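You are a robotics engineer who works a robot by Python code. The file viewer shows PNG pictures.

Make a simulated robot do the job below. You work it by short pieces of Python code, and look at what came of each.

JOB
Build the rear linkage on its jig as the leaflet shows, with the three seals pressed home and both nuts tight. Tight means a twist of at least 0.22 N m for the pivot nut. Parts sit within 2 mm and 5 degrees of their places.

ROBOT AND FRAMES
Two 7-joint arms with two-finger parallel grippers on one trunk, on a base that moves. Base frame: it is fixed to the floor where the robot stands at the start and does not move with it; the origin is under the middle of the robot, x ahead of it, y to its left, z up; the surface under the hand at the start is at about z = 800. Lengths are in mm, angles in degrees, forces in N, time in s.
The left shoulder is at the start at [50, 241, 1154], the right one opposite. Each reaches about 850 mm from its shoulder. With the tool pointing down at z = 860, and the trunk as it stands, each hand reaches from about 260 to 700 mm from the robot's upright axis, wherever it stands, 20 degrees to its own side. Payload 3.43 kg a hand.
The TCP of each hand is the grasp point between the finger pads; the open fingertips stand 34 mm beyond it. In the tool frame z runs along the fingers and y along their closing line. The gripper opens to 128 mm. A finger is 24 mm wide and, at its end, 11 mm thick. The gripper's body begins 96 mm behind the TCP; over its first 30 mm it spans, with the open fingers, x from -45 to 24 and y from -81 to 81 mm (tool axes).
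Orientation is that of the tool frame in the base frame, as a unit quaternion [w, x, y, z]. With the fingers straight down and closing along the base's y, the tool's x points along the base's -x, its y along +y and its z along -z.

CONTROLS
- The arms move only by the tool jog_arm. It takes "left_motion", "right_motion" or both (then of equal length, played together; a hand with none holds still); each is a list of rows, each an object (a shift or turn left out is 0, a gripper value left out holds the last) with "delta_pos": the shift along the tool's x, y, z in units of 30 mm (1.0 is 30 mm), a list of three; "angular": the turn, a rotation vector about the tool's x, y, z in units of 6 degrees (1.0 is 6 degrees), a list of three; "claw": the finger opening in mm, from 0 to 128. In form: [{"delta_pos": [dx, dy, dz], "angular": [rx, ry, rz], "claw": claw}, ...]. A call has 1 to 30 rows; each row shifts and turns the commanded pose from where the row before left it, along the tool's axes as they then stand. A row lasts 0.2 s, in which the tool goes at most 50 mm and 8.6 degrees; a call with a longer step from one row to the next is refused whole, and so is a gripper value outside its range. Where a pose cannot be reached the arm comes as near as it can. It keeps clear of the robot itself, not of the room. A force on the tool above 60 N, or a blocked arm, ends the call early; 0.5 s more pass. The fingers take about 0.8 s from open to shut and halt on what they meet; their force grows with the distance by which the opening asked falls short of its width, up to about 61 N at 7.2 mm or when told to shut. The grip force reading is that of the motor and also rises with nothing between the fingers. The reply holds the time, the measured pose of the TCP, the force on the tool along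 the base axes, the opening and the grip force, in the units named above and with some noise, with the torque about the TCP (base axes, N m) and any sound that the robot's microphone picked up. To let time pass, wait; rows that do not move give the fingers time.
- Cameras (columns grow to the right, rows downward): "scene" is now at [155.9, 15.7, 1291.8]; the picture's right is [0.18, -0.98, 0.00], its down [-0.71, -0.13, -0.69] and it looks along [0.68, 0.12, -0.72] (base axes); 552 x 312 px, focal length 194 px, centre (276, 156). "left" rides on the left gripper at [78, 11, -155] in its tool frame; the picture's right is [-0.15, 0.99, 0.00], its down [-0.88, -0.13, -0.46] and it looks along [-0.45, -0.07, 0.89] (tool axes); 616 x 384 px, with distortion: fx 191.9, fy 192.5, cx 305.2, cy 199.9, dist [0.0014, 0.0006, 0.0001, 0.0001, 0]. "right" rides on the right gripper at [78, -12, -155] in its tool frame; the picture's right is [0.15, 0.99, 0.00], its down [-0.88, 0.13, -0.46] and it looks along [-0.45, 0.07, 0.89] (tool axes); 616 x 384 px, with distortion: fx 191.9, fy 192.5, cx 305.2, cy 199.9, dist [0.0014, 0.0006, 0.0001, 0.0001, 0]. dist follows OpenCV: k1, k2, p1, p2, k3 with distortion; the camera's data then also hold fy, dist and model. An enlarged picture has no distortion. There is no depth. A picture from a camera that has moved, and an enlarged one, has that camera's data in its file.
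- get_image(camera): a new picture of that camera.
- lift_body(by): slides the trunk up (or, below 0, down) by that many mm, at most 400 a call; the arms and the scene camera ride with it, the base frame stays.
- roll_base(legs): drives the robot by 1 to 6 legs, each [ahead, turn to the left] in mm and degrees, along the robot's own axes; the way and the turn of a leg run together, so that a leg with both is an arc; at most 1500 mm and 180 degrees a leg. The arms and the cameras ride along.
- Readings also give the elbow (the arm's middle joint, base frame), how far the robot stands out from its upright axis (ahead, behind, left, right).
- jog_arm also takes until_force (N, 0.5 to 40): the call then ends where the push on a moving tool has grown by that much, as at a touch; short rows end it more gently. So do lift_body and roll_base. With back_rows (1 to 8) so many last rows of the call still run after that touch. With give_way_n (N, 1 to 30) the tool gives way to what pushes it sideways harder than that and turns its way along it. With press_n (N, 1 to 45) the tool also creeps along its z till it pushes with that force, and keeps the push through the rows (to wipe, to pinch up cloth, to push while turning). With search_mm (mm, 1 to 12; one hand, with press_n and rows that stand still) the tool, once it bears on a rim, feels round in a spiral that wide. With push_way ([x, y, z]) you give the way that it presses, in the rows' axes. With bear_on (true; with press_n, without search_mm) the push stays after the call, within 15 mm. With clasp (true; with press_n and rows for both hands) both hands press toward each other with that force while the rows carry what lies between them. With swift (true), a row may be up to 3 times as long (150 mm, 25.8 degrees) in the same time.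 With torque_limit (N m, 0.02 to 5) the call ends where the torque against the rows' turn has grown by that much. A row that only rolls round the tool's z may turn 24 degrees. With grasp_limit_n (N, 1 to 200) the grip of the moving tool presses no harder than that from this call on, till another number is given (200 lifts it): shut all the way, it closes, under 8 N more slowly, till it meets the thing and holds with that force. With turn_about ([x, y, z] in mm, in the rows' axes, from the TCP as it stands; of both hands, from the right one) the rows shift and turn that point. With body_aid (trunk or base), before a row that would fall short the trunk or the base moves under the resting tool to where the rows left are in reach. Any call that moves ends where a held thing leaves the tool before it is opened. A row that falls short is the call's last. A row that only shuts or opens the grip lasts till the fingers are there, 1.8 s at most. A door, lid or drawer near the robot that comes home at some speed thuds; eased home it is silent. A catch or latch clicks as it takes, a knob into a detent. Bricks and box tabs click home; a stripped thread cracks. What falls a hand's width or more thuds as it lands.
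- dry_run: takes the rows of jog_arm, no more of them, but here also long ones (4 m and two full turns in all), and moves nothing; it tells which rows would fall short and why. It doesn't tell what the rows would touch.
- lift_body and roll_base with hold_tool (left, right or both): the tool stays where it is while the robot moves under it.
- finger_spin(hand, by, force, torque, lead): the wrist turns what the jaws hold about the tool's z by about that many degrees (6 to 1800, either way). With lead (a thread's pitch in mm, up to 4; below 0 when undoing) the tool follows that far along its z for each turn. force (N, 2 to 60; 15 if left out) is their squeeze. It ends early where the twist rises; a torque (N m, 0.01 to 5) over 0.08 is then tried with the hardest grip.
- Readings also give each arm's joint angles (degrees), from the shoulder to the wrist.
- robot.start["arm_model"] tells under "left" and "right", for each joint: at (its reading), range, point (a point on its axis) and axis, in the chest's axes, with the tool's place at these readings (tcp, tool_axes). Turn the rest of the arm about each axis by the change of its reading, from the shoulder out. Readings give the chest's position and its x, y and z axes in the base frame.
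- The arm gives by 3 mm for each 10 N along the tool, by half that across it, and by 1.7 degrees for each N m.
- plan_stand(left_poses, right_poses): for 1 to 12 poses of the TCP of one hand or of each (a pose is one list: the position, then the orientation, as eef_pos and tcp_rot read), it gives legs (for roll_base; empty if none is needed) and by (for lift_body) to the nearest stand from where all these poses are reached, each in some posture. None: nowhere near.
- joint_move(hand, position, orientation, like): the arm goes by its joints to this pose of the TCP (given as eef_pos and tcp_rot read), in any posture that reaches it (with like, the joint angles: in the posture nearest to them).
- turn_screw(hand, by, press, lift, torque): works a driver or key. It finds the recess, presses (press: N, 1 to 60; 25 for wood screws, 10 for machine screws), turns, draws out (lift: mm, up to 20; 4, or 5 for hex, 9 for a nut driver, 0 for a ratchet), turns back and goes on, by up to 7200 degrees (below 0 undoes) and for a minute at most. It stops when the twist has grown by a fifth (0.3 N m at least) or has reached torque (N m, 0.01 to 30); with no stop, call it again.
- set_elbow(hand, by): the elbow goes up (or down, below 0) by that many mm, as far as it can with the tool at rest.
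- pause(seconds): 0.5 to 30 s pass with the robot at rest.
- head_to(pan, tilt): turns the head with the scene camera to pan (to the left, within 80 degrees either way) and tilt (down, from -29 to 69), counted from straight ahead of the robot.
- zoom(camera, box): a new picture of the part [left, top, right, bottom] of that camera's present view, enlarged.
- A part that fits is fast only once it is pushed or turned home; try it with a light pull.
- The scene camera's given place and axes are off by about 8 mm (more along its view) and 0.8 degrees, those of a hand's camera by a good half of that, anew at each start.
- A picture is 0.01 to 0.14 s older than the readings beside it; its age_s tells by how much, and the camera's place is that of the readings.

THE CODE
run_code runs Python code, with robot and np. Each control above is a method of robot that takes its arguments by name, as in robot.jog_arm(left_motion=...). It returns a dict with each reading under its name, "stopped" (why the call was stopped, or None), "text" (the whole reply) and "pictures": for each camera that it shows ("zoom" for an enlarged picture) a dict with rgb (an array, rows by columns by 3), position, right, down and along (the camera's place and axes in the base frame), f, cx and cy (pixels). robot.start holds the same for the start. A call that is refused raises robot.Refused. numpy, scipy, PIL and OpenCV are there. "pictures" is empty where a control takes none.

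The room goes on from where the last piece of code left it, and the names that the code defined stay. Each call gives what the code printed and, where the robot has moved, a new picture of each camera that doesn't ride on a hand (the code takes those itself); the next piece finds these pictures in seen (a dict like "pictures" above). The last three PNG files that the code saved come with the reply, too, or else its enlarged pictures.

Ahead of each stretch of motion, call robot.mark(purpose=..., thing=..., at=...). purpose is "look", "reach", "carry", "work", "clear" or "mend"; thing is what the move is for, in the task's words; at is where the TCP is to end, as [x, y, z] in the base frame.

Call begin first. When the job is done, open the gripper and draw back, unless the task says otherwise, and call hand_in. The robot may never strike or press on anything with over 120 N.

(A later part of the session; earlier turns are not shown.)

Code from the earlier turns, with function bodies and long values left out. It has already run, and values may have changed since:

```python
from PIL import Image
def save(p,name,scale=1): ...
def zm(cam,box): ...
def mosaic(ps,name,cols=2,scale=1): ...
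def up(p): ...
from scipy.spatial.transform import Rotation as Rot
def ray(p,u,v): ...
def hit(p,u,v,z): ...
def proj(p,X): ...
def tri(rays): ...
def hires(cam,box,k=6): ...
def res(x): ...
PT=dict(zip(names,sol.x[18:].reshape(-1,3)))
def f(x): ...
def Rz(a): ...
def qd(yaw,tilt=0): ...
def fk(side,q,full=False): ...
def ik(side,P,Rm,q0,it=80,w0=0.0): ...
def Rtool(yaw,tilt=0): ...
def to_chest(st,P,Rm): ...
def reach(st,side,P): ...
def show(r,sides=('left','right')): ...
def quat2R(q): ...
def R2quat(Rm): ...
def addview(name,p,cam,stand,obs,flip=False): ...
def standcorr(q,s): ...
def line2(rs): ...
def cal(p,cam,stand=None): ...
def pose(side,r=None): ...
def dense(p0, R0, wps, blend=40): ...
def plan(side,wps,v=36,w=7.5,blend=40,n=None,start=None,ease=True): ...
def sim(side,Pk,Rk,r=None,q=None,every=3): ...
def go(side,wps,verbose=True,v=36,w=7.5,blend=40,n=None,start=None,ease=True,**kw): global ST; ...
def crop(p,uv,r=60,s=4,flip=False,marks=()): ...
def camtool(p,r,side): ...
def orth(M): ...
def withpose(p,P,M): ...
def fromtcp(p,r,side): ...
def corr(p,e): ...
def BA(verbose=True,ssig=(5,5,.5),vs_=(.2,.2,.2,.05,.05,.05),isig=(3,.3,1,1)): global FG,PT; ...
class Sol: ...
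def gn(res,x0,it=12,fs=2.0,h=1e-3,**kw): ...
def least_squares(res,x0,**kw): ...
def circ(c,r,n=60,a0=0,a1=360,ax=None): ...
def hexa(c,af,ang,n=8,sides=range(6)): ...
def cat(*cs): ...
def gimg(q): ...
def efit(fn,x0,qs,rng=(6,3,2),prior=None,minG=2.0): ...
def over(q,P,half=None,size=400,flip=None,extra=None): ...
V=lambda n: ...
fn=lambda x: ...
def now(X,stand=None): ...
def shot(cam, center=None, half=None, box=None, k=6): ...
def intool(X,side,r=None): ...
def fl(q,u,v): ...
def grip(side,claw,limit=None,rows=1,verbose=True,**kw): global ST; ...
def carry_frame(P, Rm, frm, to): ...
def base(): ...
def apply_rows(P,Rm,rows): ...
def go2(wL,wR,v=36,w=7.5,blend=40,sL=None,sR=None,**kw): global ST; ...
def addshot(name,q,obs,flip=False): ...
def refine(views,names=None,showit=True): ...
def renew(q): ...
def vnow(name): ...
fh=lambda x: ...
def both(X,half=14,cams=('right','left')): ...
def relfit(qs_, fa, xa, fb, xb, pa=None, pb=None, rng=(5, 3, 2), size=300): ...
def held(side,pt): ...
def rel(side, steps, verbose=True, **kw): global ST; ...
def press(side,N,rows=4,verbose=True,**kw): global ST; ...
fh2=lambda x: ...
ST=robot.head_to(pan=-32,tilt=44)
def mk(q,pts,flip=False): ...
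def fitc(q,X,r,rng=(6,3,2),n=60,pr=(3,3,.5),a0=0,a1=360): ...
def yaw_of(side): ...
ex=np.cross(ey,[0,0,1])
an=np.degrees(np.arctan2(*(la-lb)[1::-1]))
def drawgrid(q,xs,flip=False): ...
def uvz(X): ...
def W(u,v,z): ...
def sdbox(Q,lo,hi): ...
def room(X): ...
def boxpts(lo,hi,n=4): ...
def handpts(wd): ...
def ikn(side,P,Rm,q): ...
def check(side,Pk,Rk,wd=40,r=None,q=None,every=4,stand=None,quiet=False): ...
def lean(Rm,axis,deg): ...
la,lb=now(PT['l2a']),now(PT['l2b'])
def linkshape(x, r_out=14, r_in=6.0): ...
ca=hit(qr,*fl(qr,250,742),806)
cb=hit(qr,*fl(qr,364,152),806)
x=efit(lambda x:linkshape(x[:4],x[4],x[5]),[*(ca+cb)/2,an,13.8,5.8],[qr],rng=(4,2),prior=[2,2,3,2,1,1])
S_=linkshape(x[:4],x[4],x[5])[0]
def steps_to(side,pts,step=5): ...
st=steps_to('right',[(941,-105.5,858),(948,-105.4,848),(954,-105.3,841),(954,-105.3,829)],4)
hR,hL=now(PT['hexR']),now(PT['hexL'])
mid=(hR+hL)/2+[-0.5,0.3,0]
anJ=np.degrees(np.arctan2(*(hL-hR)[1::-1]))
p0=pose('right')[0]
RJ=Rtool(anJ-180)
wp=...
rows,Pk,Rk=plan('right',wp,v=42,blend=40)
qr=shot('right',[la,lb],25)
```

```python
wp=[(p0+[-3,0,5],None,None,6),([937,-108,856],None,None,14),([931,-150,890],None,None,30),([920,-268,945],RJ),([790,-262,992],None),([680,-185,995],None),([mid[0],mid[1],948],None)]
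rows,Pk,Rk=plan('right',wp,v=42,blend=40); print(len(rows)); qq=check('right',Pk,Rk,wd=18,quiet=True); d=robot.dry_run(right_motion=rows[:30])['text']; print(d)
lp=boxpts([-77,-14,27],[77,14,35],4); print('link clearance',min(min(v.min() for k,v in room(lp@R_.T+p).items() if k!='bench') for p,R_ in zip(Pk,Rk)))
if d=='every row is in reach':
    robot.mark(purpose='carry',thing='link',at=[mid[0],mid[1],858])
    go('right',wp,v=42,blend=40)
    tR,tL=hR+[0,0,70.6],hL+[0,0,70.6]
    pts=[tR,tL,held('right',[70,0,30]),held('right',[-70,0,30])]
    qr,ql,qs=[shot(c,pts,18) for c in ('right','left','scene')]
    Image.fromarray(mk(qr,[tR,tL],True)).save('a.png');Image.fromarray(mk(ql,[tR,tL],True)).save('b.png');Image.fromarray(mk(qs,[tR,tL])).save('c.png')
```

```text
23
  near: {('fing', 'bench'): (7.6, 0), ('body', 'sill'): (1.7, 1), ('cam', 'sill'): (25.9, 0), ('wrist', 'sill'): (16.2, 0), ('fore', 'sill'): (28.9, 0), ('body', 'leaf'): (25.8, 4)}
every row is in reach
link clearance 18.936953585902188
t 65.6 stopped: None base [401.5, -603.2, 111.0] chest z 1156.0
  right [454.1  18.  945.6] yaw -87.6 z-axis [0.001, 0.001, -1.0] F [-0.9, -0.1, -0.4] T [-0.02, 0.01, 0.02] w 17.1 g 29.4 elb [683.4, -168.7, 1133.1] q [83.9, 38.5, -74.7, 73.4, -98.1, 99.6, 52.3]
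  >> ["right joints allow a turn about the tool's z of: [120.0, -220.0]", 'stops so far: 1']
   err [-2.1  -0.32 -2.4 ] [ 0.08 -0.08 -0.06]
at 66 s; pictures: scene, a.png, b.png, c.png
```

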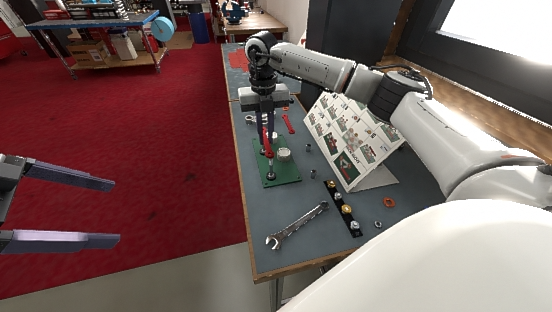

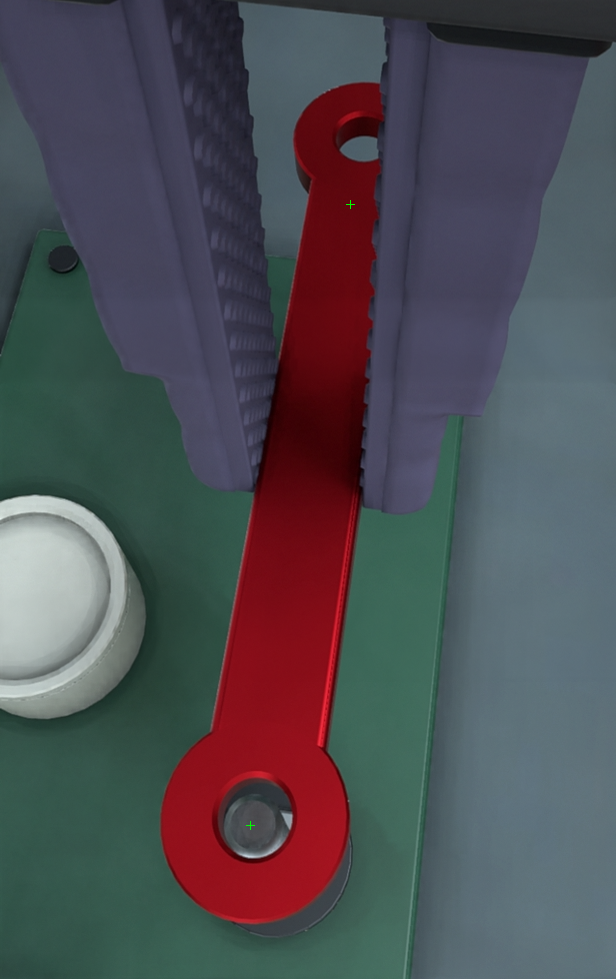

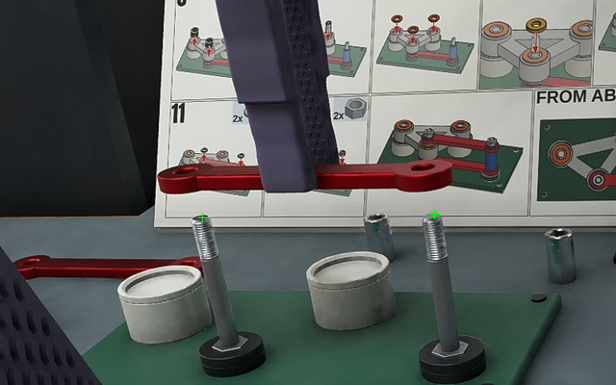

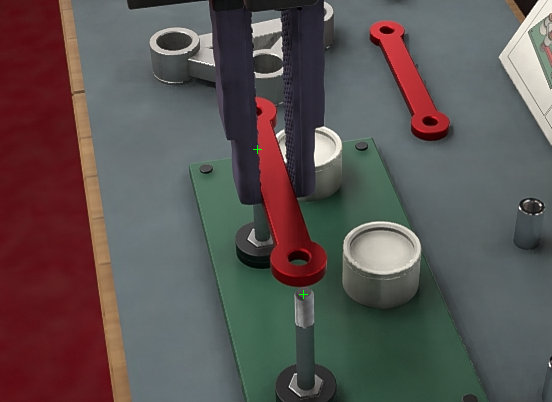

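```python
ca=hit(qr,*fl(qr,254,816),917); cb=hit(qr,*fl(qr,361,137),917); print(ca,cb,np.linalg.norm(ca-cb))
fL=lambda x:linkshape(x,14.0,5.45)
x=efit(fL,[*(ca+cb)/2,92.5,0,0],[qr],rng=(4,2),prior=[2,2,3,2,2,1]); print('right only',x,efit.info)
print('tool frame',intool(x[:3],'right'))
S_=fL(x)[0]
cL,r=fitc(qr,tL,3.8,rng=(5,2),pr=(2,2,.2)); print('bolt L top (right cam)',cL,r,efit.info)
out=[over(qr,S_[np.r_[0:40,80:110]],extra=circ(cL,r)[0]),over(qr,S_[np.r_[40:80,110:140]])]
for q in (ql,qs):
    out.append(over(q,S_[np.r_[0:40,80:110]],extra=circ(tL,3.8)[0],half=45)); out.append(over(q,S_[np.r_[40:80,110:140]],extra=circ(tR,3.8)[0],half=55))
mosaic(out,'a.png',3,1.3)
for nm,T_ in (('R',tR),('L',tL)):
    for q in (ql,qs):
        print(nm,q['cam'],'base',fitc(q,T_-[0,0,70.6],16.7,pr=(3,3,.2))[0],efit.info,'top',fitc(q,T_,3.8,rng=(4,2),pr=(3,3,.1))[0],efit.info)
```

```text
[451.48  80.81 917.  ] [457.29 -43.29 917.  ] 124.23817052005568
right only [454.2   18.39 915.59  92.46   0.08   1.5 ] n 119 med 0.26
tool frame [ 0.35  0.07 30.01]
bolt L top (right cam) [454.08  80.66 891.11] 4.300682762486088 n 48 med 0.40
R left base [454.63 -45.16 821.03] n 57 med 0.20 top [457.68 -43.8  891.63] n 59 med 0.18
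R scene base [459.76 -44.38 821.03] n 43 med 0.27 top [460.04 -42.82 891.63] n 57 med 0.63
L left base [449.79  79.16 820.51] n 60 med 0.35 top [453.    81.24 891.11] n 58 med 0.14
L scene base [453.5   80.93 820.51] n 48 med 0.19 top [455.81  81.71 891.11] n 14 med 0.25
at 66 s; pictures: a.png
```

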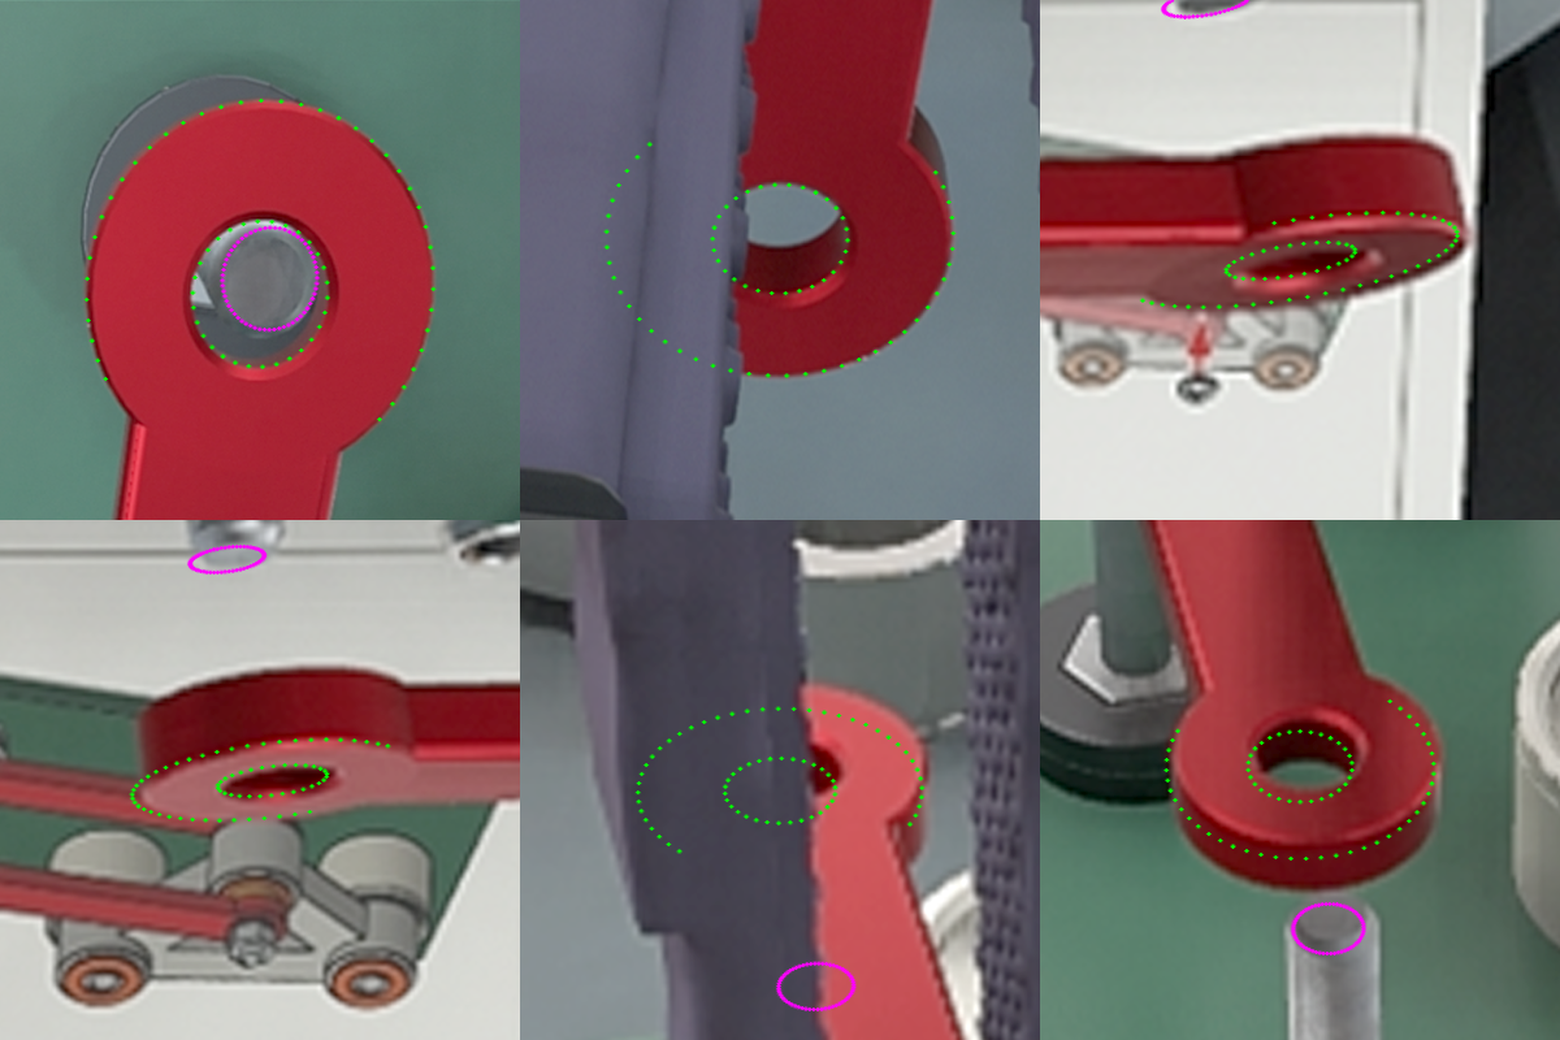

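```python
robot.mark(purpose='work',thing='link',at=[456.7,18,857])
rel('right',[(1.5,-0.1,-5),(1.1,0,-5)]+[(0,0,-5)]*18,until_force=7)
pts=[hR,hL,held('right',[70,0,30]),held('right',[-70,0,30])]
qr,ql=[shot(c,pts,18) for c in ('right','left')]
Image.fromarray(up(qr)).save('a.png');Image.fromarray(up(ql)).resize((1232,770)).save('b.png')
```

```text
t 70.2 stopped: stopped in row 20 (right hand): the force on the tool changed by as much as was asked; the commanded pose now lies on the row's line, as far along as the tool got base [401.5, -603.2, 111.0] chest z 1155.9
  right [456.4  18.2 857.7] yaw -87.6 z-axis [0.001, 0.001, -1.0] F [0.2, -0.2, 1.0] T [-0.06, 0.0, 0.06] w 17.1 g 29.1 elb [686.8, -175.7, 1099.3] q [75.5, 38.6, -77.1, 72.4, -101.9, 90.1, 51.2]
  >> ["right joints allow a turn about the tool's z of: [120.0, -220.0]", 'stops so far: 1', "stopped in row 20 (right hand): the force on the tool changed by as much as was asked; the commanded pose now lies on the row's line, as far along as the tool got"]
   moved [  2.3   0.2 -87.9]
at 70 s; pictures: scene, a.png, b.png
```

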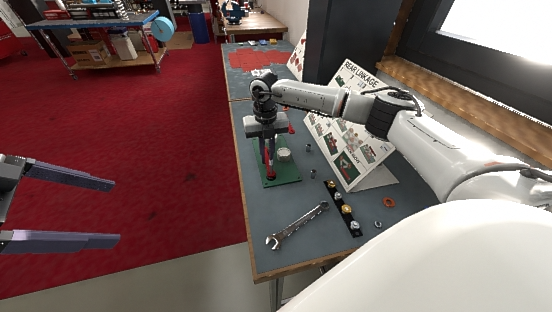

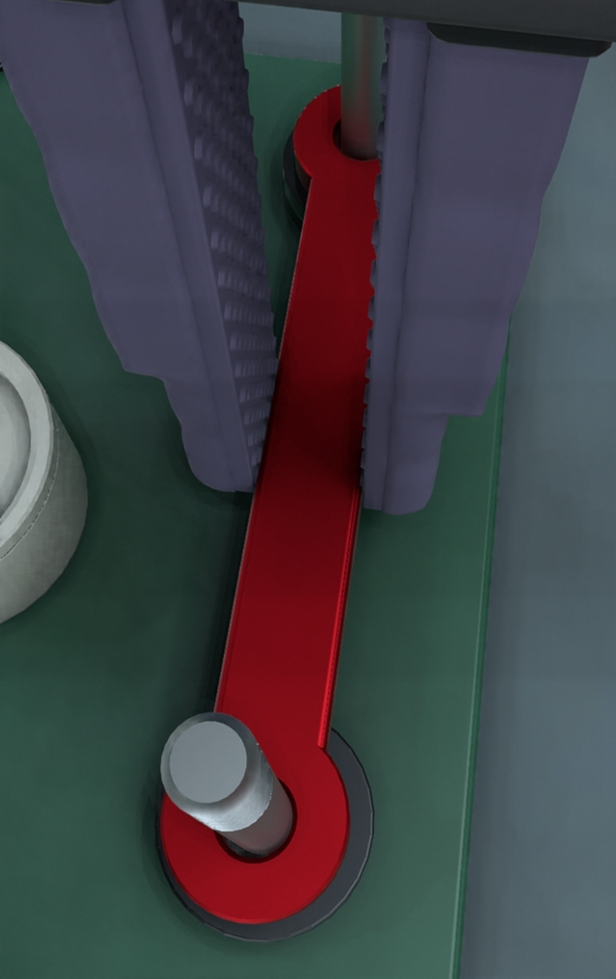

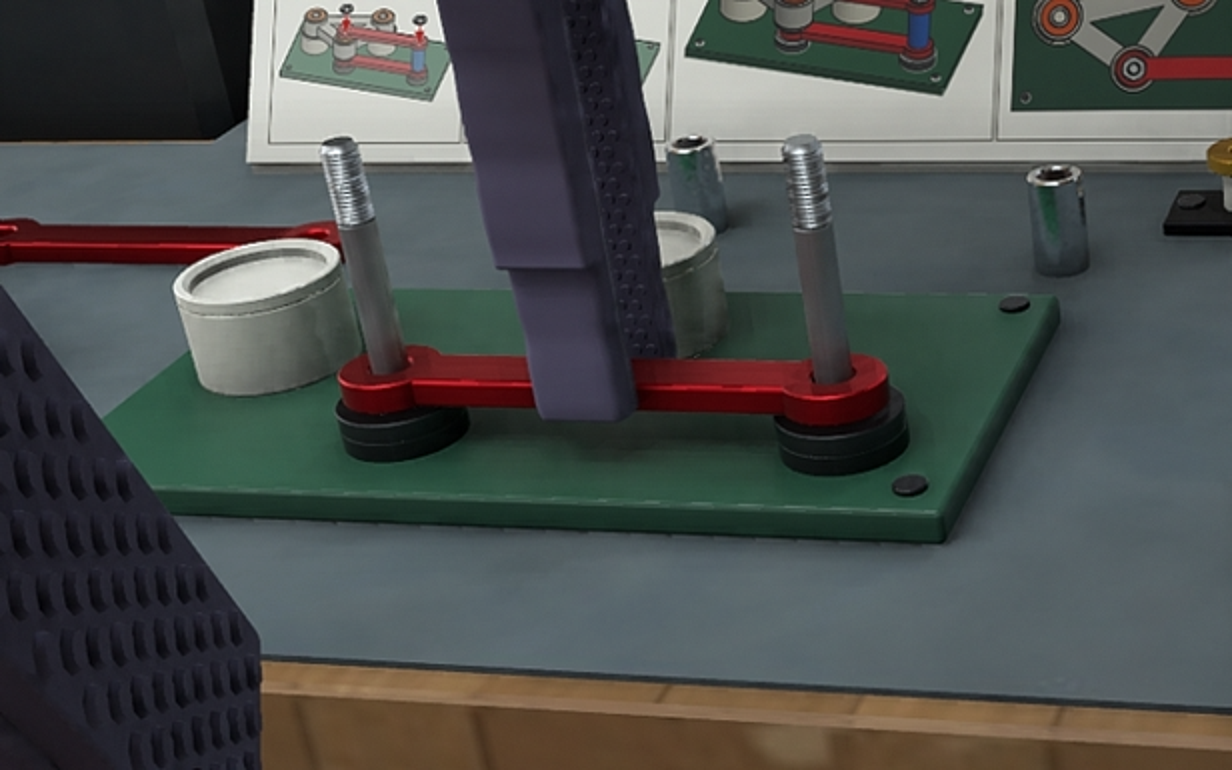

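```python
robot.mark(purpose='clear',thing='link',at=[456.4,18,945])
grip('right',36,verbose=False)
sp=now(PT['spacer']); print(sp)
p0=pose('right')[0]
wp=[([p0[0],p0[1],950],None,None,30),([660,-185,965],Rtool(-55)),([sp[0]-30,sp[1],940],Rtool(-25),40),([sp[0],sp[1],905],None),([sp[0],sp[1],860],None,None,20)]
rows,Pk,Rk=plan('right',wp,v=42,blend=30); print(len(rows)); qq=check('right',Pk,Rk,quiet=True); d=robot.dry_run(right_motion=rows[:30])['text']; print(d)
```

```text
[ 856.68 -263.73  841.23]
19
  near: {}
every row is in reach
at 71 s; pictures: scene
```

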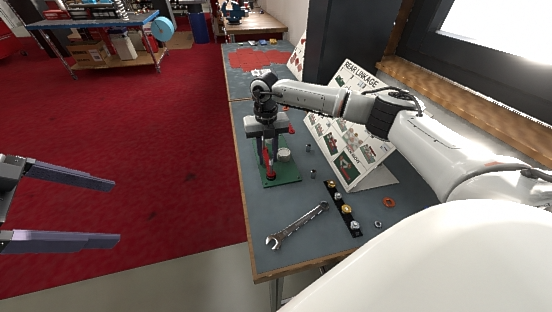

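```python
robot.mark(purpose='reach',thing='blue spacer',at=[sp[0],sp[1],860])
go('right',wp,v=42,blend=30)
qr=shot('right',[sp,sp-[0,0,42]],25)
c,r=fitc(qr,sp,9.5,rng=(12,4,2),pr=(4,4,1)); print(c,r,efit.info,intool(c,'right'))
c2,r2=fitc(qr,c,5.6,rng=(4,2),pr=(4,4,1)); print(c2,r2,efit.info)
mosaic([up(qr),over(qr,cat(circ(c,r),circ(c2,r2))[0],extra=circ([c[0],c[1],800.3],r)[0],half=130,size=500)],'a.png')
```

```text
t 75.0 stopped: None base [401.5, -603.2, 111.0] chest z 1156.9
  right [ 857.9 -265.2  859.8] yaw -25.0 z-axis [-0.0, -0.002, -1.0] F [-0.7, 0.3, -0.3] T [-0.01, 0.01, -0.03] w 40.4 g 0.1 elb [909.4, -544.5, 1186.9] q [79.8, 129.3, -98.7, 122.6, -93.5, 72.6, -50.6]
  >> ["right joints allow a turn about the tool's z of: [220.0, -120.0]", 'stops so far: 1']
   err [ 1.22 -1.47 -0.2 ] [-0.11  0.02  0.04]
[ 856.61 -264.68  841.23] 9.451869106365216 n 51 med 0.11 [ 1.39 -0.04 18.57]
[ 856.59 -264.65  841.23] 6.088369467816519 n 59 med 0.08
at 75 s; pictures: scene, a.png
```

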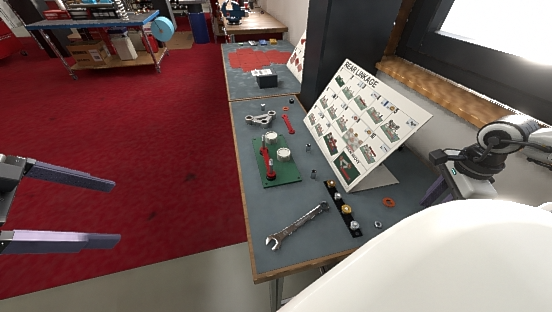

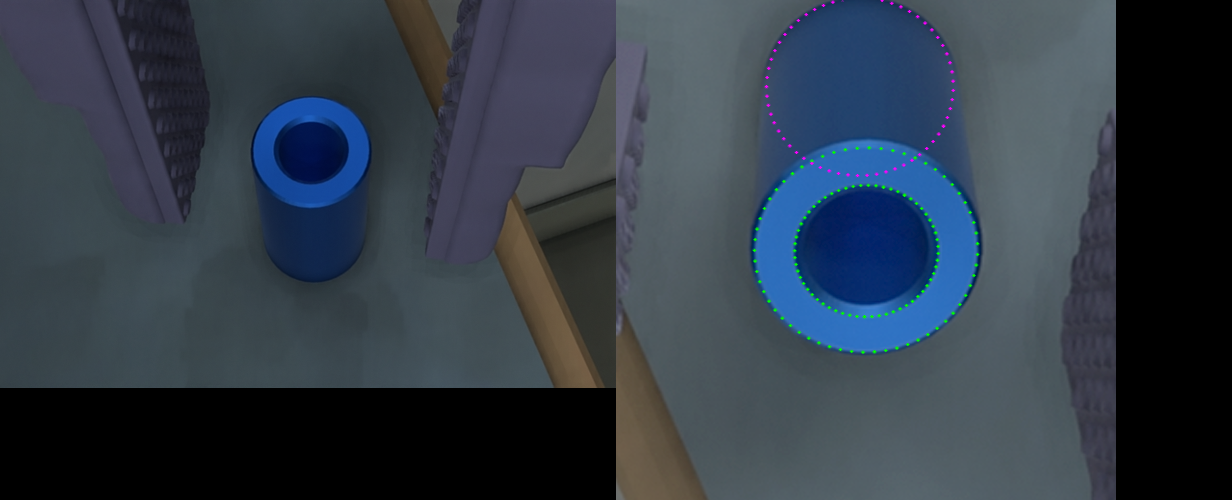

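```python
grip('right',0,25,verbose=False); print(ST['right_width'],ST['right_grasp_force'])
p0=pose('right')[0]; spt=np.array([1.7,0,19.5]); Rt=Rtool(-20)
tR=np.array([459.4,-44.3,891.6]); Pt=tR+[0,0,40+6]-Rt@spt
wp=[([p0[0]-3,p0[1],915],None,None,30),([690,-205,975],None),([Pt[0]+15,Pt[1]-10,985],Rt),(Pt,None,None,16)]
rows,Pk,Rk=plan('right',wp,v=42,blend=30); qq=check('right',Pk,Rk,wd=20,quiet=True); d=robot.dry_run(right_motion=rows[:30])['text']; print(d)
robot.mark(purpose='carry',thing='blue spacer',at=list(Pt-[0,0,69]))
go('right',wp,v=42,blend=30)
h=held('right',spt)
qr,ql,qs=[shot(c,[h,tR,tR-[0,0,65]],16) for c in ('right','left','scene')]
c,r=fitc(qr,h,6.05,rng=(6,2),pr=(2,2,.2)); print('spacer top',c,r,intool(c,'right'))
def cyl(c,r,z0,z1,q,n=12):
    # the two outline lines of an upright cylinder as camera q sees them
    d=np.array(c[:2])-q['position'][:2]; D=np.linalg.norm(d); d/=D; nn=np.array([-d[1],d[0]]); k=r/D
    zs=np.linspace(z0,z1,n); P=[np.r_[np.array(c[:2])+s*nn*r*np.sqrt(1-k*k)-d*r*k,z] for s in(-1,1) for z in zs]
    return np.array(P),np.tile([0,0,1.],(2*n,1))
def lat(q,c,r,z0,z1,rng=(6,3,2),pr=.3):
    d=np.array(c[:2])-q['position'][:2]; d/=np.linalg.norm(d); nn=np.array([-d[1],d[0]])
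    x=efit(lambda x:cyl(np.array(c[:2])+x[0]*nn,x[1],z0,z1,q),[0,r],[q],rng=rng,prior=[4,pr]); cc=np.array(c[:2])+x[0]*nn
    return cc,nn,x[1],cyl(cc,x[1],z0,z1,q)[0]
def latoff(qs_,tgt,part,size=400,half=None):
    A=[];b=[];out=[]
    for q in qs_:
        ca,nn,ra,Pa=lat(q,*tgt); ia=efit.info; cb,_,rb,Pb=lat(q,*part)
        A.append(nn); b.append((cb-ca)@nn); print(q['cam'],'n',nn,'off %.2f'%b[-1],'r %.2f %.2f'%(ra,rb),ia,efit.info)
        out.append(over(q,np.vstack([Pa,Pb]),size=size,half=half)[::(1 if q['cam']=='scene' else -1),::(1 if q['cam']=='scene' else -1)])
    o=np.linalg.lstsq(np.array(A),np.array(b),rcond=None)[0]; print('part - target',o,'res',np.array(A)@o-b); mosaic(out,'a.png',3); return o
o=latoff([qr,ql,qs],(tR,5,850,868),(c,10,c[2]-37,c[2]-22),size=550)
```

```text
18.9 24.0
  near: {}
every row is in reach
t 80.6 stopped: None base [401.5, -603.2, 111.0] chest z 1155.3
  right [459.4 -44.7 956.2] yaw -19.9 z-axis [0.002, 0.002, -1.0] F [0.3, -0.4, 0.5] T [-0.01, 0.0, -0.01] w 18.9 g 23.1 elb [718.9, -181.4, 1131.6] q [82.6, 45.4, -72.6, 91.7, -95.1, 102.2, -3.7]
  >> ["right joints allow a turn about the tool's z of: [170.0, -160.0]", 'stops so far: 1']
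   err [-1.6   0.18 -0.9 ] [ 0.09 -0.13  0.08]
spacer top [458.46 -44.34 936.7 ] 6.104783665277465 [ 1.04 -0.03 19.5 ]
right n [0.15 0.99] off 0.31 r 5.06 9.62 n 24 med 0.21 n 18 med 0.08
left n [-0.4   0.92] off 0.72 r 4.82 9.77 n 24 med 0.22 n 24 med 0.21
scene n [-0.99  0.16] off 0.57 r 5.15 9.81 n 24 med 0.21 n 20 med 0.43
part - target [-0.55  0.46] res [ 0.07 -0.08  0.04]
at 81 s; pictures: scene, a.png
```

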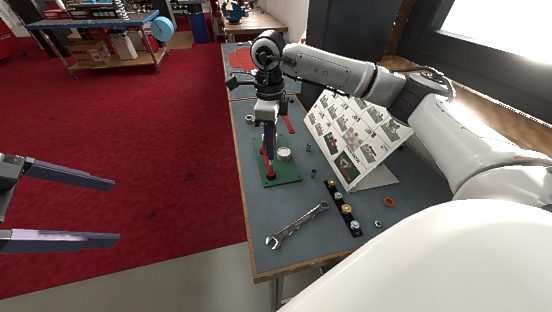

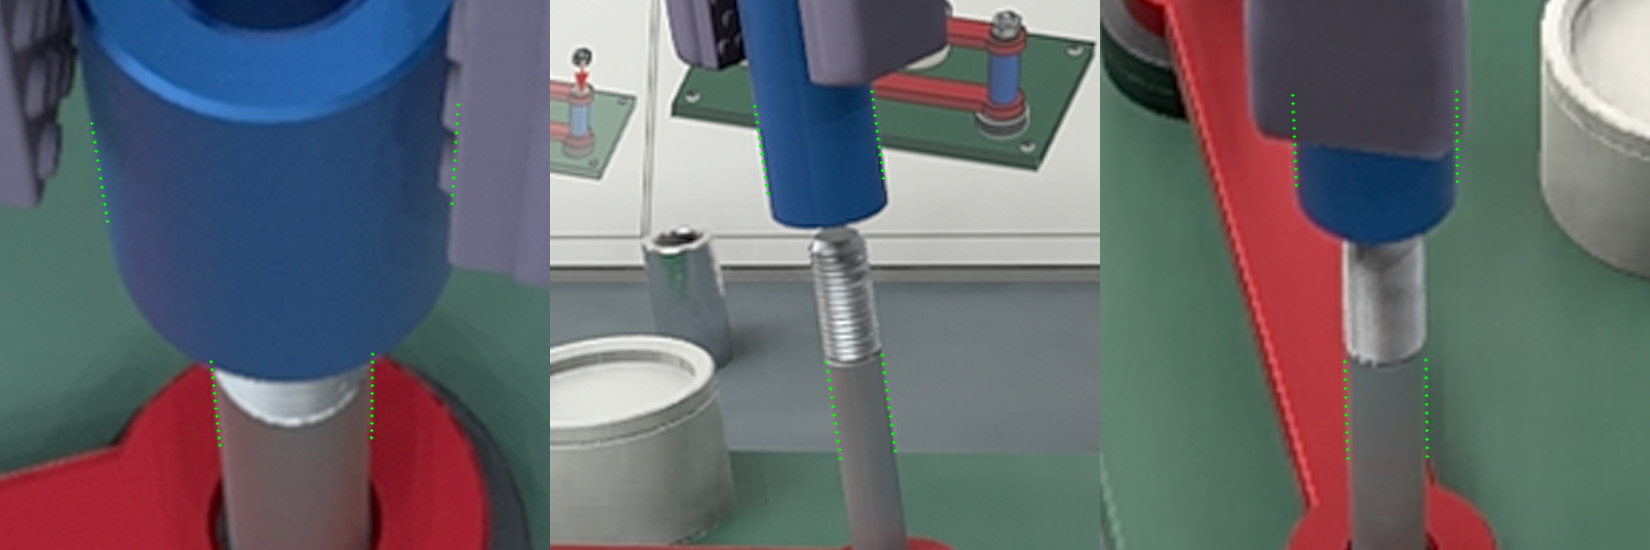

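```python
robot.mark(purpose='work',thing='blue spacer',at=[460,-45.2,888])
rel('right',[(0.55,-0.45,-3)]+[(0,0,-5)]*15,until_force=6)
ql=shot('left',[hR,hL,tR,tL],16); Image.fromarray(up(ql)).resize((1232,770)).save('a.png')
```

```text
t 84.4 stopped: stopped in row 16 (right hand): the force on the tool changed by as much as was asked; the commanded pose now lies on the row's line, as far along as the tool got base [401.5, -603.2, 111.0] chest z 1155.2
  right [460.5 -44.6 889.6] yaw -19.9 z-axis [0.0, 0.002, -1.0] F [-1.3, -0.2, 0.0] T [0.01, 0.03, -0.05] w 18.9 g 24.4 elb [725.8, -184.7, 1104.8] q [75.8, 46.0, -75.2, 92.0, -99.7, 94.8, -4.4]
  >> ["right joints allow a turn about the tool's z of: [180.0, -160.0]", 'stops so far: 1', "stopped in row 16 (right hand): the force on the tool changed by as much as was asked; the commanded pose now lies on the row's line, as far along as the tool got"]
   moved [  1.1   0.1 -66.6]
at 84 s; pictures: scene, a.png
```

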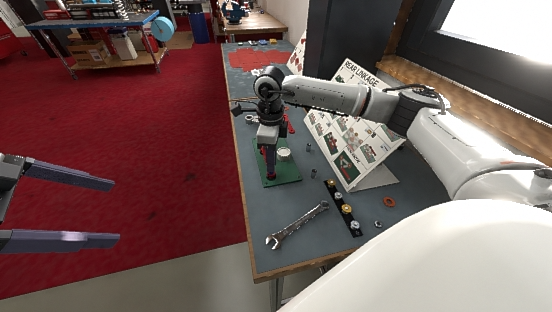

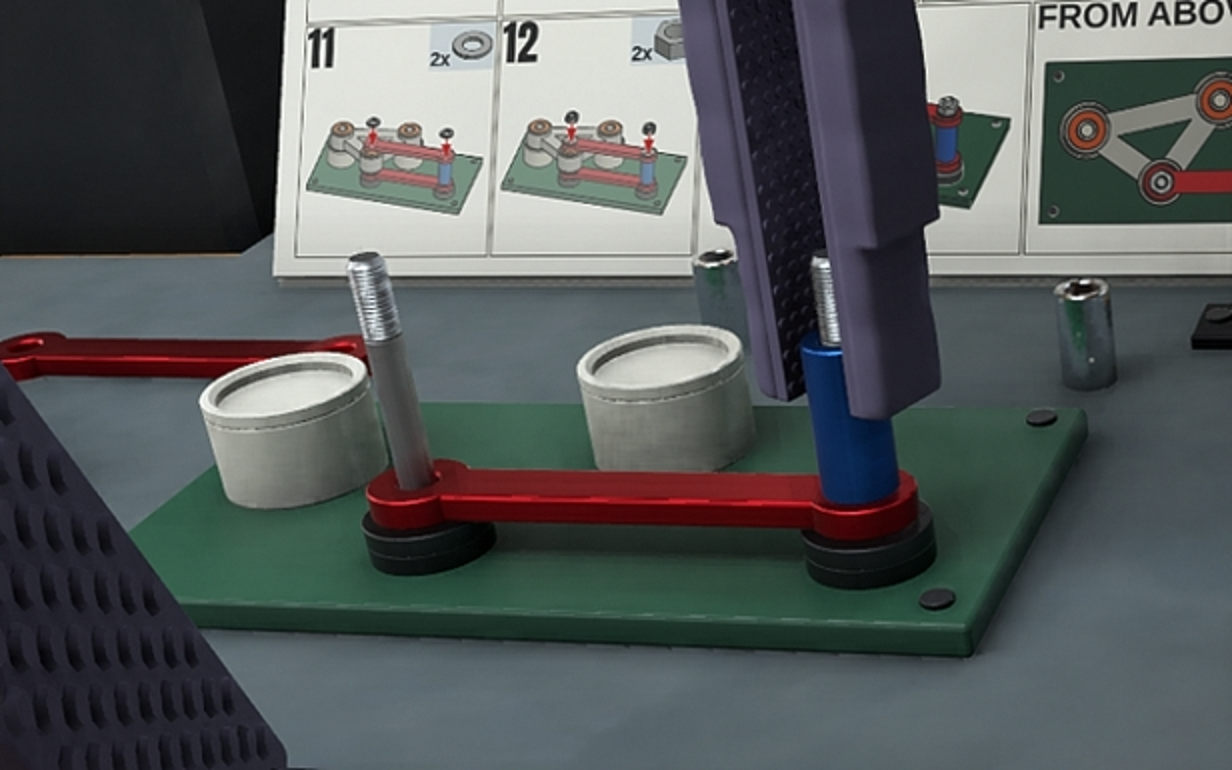

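```python
g1=now(PT['gold1']); print(g1,now(PT['gold2']),now(PT['wash1']),now(PT['wash2']))
out=[]
for nm,vs,r0 in (('gold1',['S0','S1','S3','L0','R0','R1','L1'],12.5),('wash1',['S1','S3','R0','R1','L0'],10)):
    c=PT[nm]-[0,0,1 if nm=='gold1' else 4]
    x=efit(lambda x:circ(x[:3],x[3]),[*c,r0],[V(v) for v in vs],rng=(4,2,2),prior=[1,1,2,1]); print(nm,now(x[:3]),x[3],efit.info)
    out+=[over(V(v),circ(x[:3],x[3])[0],extra=circ(x[:3]-[0,0,5 if nm=='gold1' else 2],x[3])[0],size=300) for v in vs[:3]]
ql=shot('left',[g1],16); out+=[over(ql,circ(g1-[0,0,1],12.5,20)[0],extra=circ(g1-[0,0,6],12.5,20)[0],size=300)[::-1,::-1]]
mosaic(out,'a.png',4,1.4)
```

```text
[ 642.72 -113.93  824.06] [ 647.53 -209.58  823.58] [ 645.13 -161.62  823.55] [ 649.84 -257.36  823.14]
gold1 [ 642.73 -113.94  823.69] 12.483547865542265 n 420 med 0.23
wash1 [ 644.91 -161.83  820.97] 10.509008452360337 n 300 med 0.24
at 84 s; pictures: a.png
```

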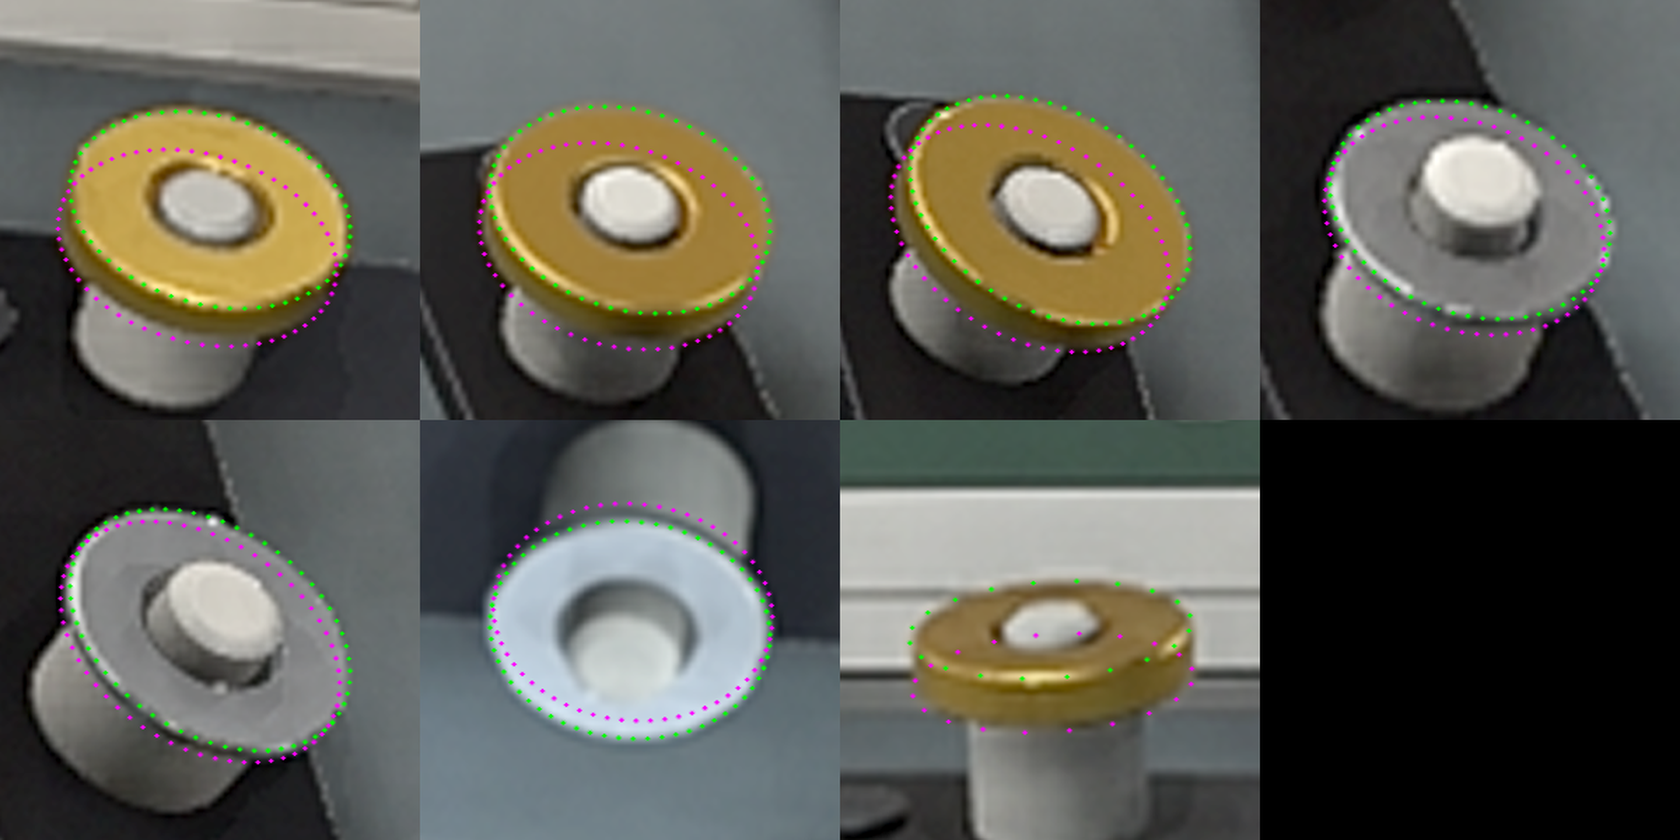

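```python
robot.mark(purpose='clear',thing='blue spacer',at=[460.5,-44.6,940])
grip('right',40,verbose=False)
p0=pose('right')[0]
wp=[([p0[0],p0[1],945],None,None,30),([g1[0]-12,g1[1],915],Rtool(-40),42),([g1[0],g1[1],885],None),([g1[0],g1[1],853],None,None,15)]
rows,Pk,Rk=plan('right',wp,v=42,blend=20); qq=check('right',Pk,Rk,wd=42,quiet=True); d=robot.dry_run(right_motion=rows[:30])['text']; print(d)
robot.mark(purpose='reach',thing='gold washer',at=[g1[0],g1[1],853])
go('right',wp,v=42,blend=20)
qr,ql=[shot(c,[g1],20) for c in ('right','left')]
c,r=fitc(qr,[g1[0],g1[1],823.7],12.5,rng=(10,4,2),pr=(4,4,1)); print(c,r,efit.info,intool(c,'right'))
mosaic([up(qr),up(ql)],'a.png',2,1.4)
```

```text
near: {('fing', 'leaf'): (14.8, 10), ('fing', 'rib'): (21.2, 10), ('fing', 'bench'): (23.0, 10)}
every row is in reach
t 87.6 stopped: None base [401.5, -603.2, 111.0] chest z 1155.3
  right [ 643.7 -113.4  853.2] yaw -40.1 z-axis [-0.001, -0.002, -1.0] F [-0.3, 1.0, 0.9] T [0.01, -0.01, 0.02] w 41.8 g 0.1 elb [872.0, -300.8, 1131.0] q [63.6, 81.5, -73.9, 114.2, -97.5, 82.4, 4.0]
  >> ["right joints allow a turn about the tool's z of: [160.0, -170.0]", 'stops so far: 1']
   err [0.98 0.53 0.2 ] [-0.11  0.04 -0.13]
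[ 642.89 -113.6   823.7 ] 12.430823285878478 n 59 med 0.16 [ 0.51 -0.62 29.5 ]
at 88 s; pictures: scene, a.png
```

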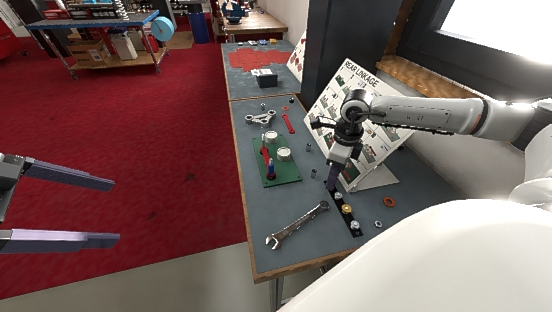

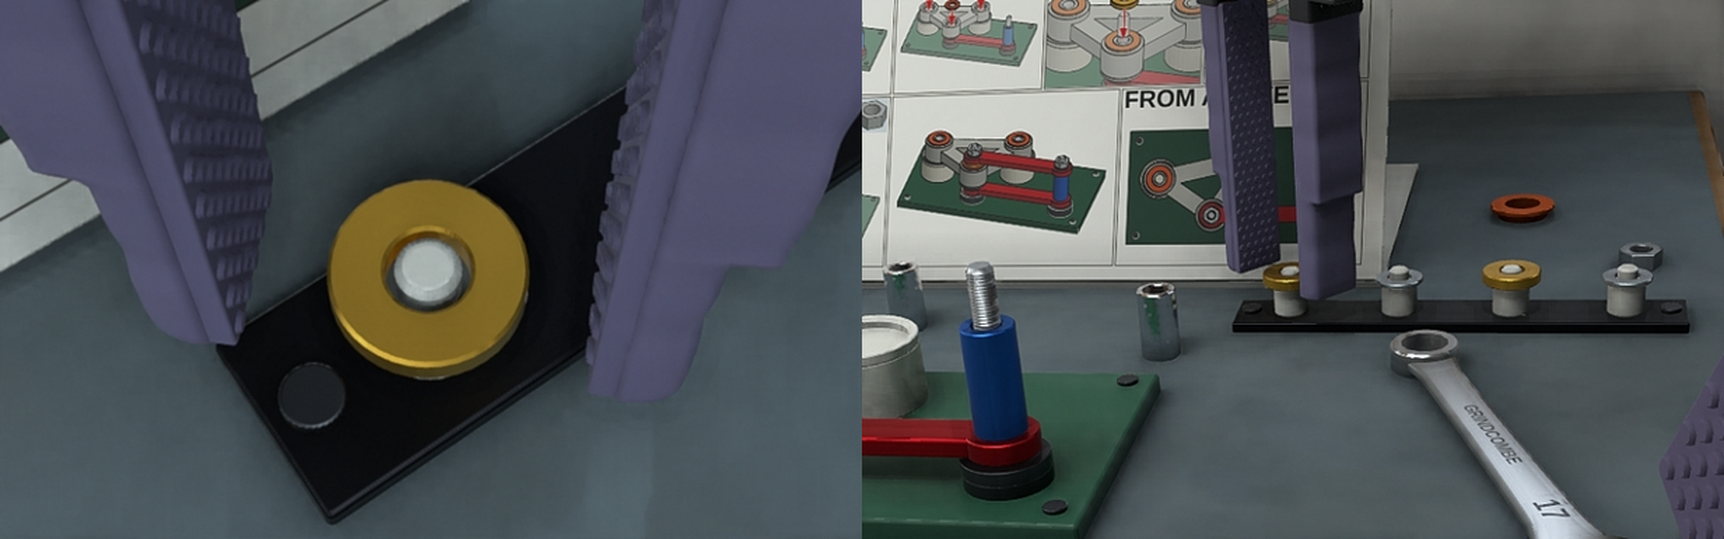

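```python
grip('right',0,22,verbose=False); print(ST['right_width'],ST['right_grasp_force'],ST['right_wrist_force'])
p0=pose('right')[0]; wt=np.array([0.5,0,29.5]); Rt=Rtool(-50)
tL=np.array([453.9,80.7,891.4]); Pt=tL+[0,0,4.7+7]-Rt@wt
wp=[([p0[0],p0[1],872],None,None,10),([p0[0]-8,p0[1]+5,930],None,None,30),([Pt[0]+15,Pt[1]-15,960],Rt),(Pt,None,None,16)]
rows,Pk,Rk=plan('right',wp,v=42,blend=25); qq=check('right',Pk,Rk,wd=25,quiet=True); d=robot.dry_run(right_motion=rows[:30])['text']; print(d)
robot.mark(purpose='carry',thing='gold washer',at=list(Pt-[0,0,69]))
go('right',wp,v=42,blend=25)
h=held('right',wt)
qr,ql,qs=[shot(c,[h,tL,tL-[0,0,65]],16) for c in ('right','left','scene')]
c,r=fitc(qr,h,6.05,rng=(6,2),pr=(2,2,.5)); print('washer hole',c,r,intool(c,'right'))
c2,r2=fitc(qr,h,12.45,rng=(6,2),pr=(2,2,.5)); print('washer',c2,r2,intool(c2,'right'))
for q in (qr,ql,qs): print(q['cam'],lat(q,tL,5,845,866)[:3],efit.info)
mosaic([over(qr,cat(circ(c,r),circ(c2,r2))[0],extra=circ(tL,3.8)[0],half=170,size=550)[::-1,::-1],over(ql,circ(c2,r2)[0],extra=circ(tL,3.8)[0],half=70,size=550)[::-1,::-1],over(qs,circ(c2,r2)[0],extra=circ(tL,3.8)[0],half=70,size=550)],'a.png',3)
```

```text
24.1 18.4 [0.3, 0.0, -0.4]
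  near: {('fing', 'leaf'): (21.4, 0), ('fing', 'bench'): (27.7, 0), ('fing', 'rib'): (27.0, 0)}
every row is in reach
t 92.9 stopped: None base [401.5, -603.2, 111.0] chest z 1153.9
  right [451.5  80.9 933.2] yaw -49.8 z-axis [-0.001, 0.003, -1.0] F [-0.7, -0.6, 0.1] T [0.03, 0.03, -0.02] w 24.1 g 17.6 elb [628.9, -160.5, 1136.0] q [85.0, 28.4, -73.9, 48.7, -102.5, 97.2, 0.0]
  >> ["right joints allow a turn about the tool's z of: [170.0, -170.0]", 'stops so far: 1']
   err [-2.72  0.58  0.6 ] [0.15 0.06 0.2 ]
washer hole [451.31  81.09 903.7 ] 5.371525980934195 [ 0.19 -0.05 29.5 ]
washer [451.28  81.17 903.7 ] 12.381263159129263 [ 0.27 -0.02 29.5 ]
right (array([453.64,  80.37]), array([0.62, 0.79]), np.float64(5.18410991049871)) n 23 med 0.11
left (array([452.92,  82.1 ]), array([-0.57,  0.82]), np.float64(5.0908047986989935)) n 23 med 0.44
scene (array([453.85,  80.71]), array([-0.99,  0.11]), np.float64(4.816802999278818)) n 24 med 0.23
at 93 s; pictures: scene, a.png
```

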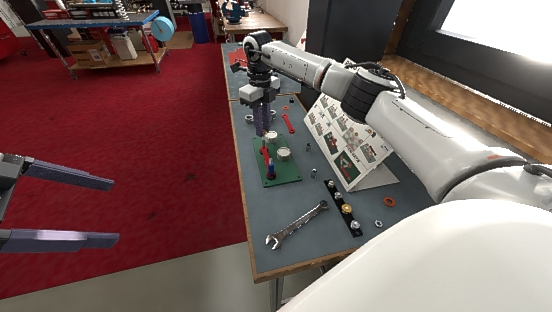

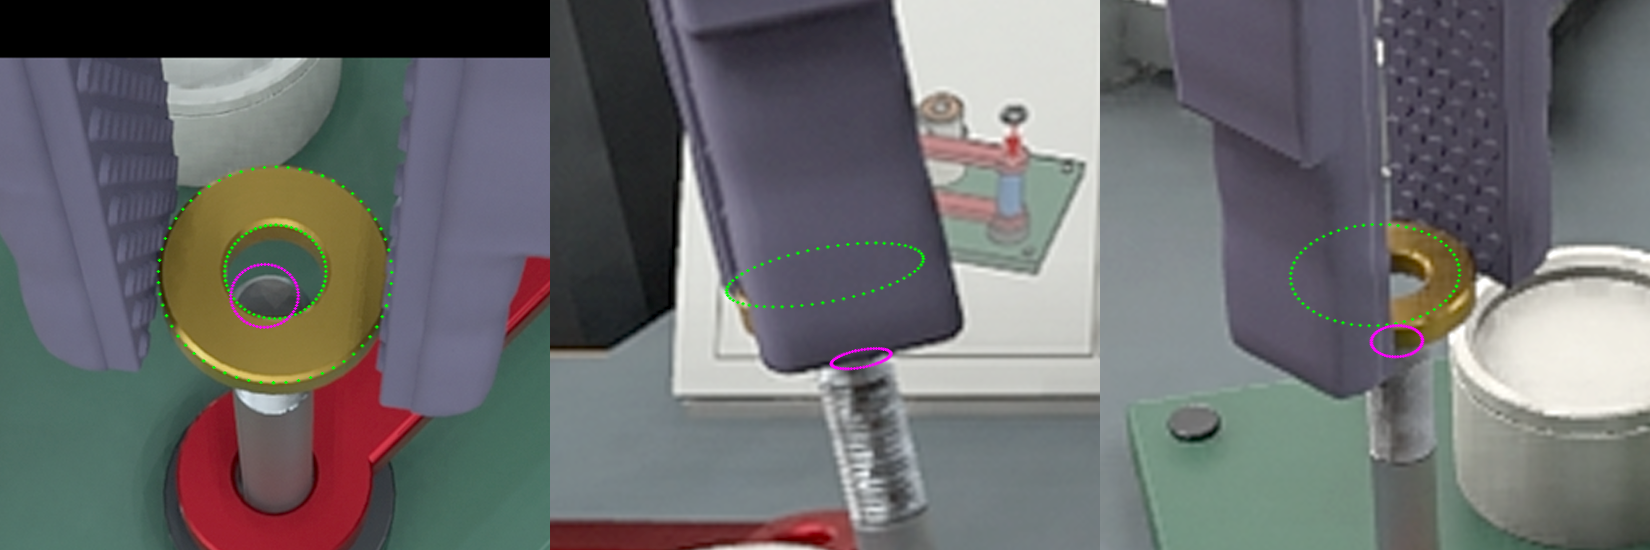

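```python
robot.mark(purpose='work',thing='gold washer',at=[452.7,81.2,864])
rel('right',[(1.2,0.3,-3),(0,0,-3),(0,0,-3),(0,0,-3)]+[(0,0,-5)]*13,until_force=5)
qr,ql=[shot(c,[hL,tL],16) for c in ('right','left')]; mosaic([up(qr),up(ql)],'a.png',2,1.4)
```

```text
t 96.9 stopped: stopped in row 17 (right hand): the force on the tool changed by as much as was asked; the commanded pose now lies on the row's line, as far along as the tool got base [401.5, -603.2, 111.0] chest z 1153.9
  right [453.9  80.9 863.1] yaw -49.8 z-axis [-0.001, 0.003, -1.0] F [-0.9, 0.2, 0.5] T [-0.04, 0.02, 0.02] w 24.1 g 18.0 elb [628.7, -162.6, 1103.7] q [78.7, 28.0, -75.2, 47.5, -103.7, 90.0, -0.7]
  >> ["right joints allow a turn about the tool's z of: [170.0, -170.0]", 'stops so far: 1', "stopped in row 17 (right hand): the force on the tool changed by as much as was asked; the commanded pose now lies on the row's line, as far along as the tool got"]
   moved [  2.4   0.  -70.1]
at 97 s; pictures: scene, a.png
```

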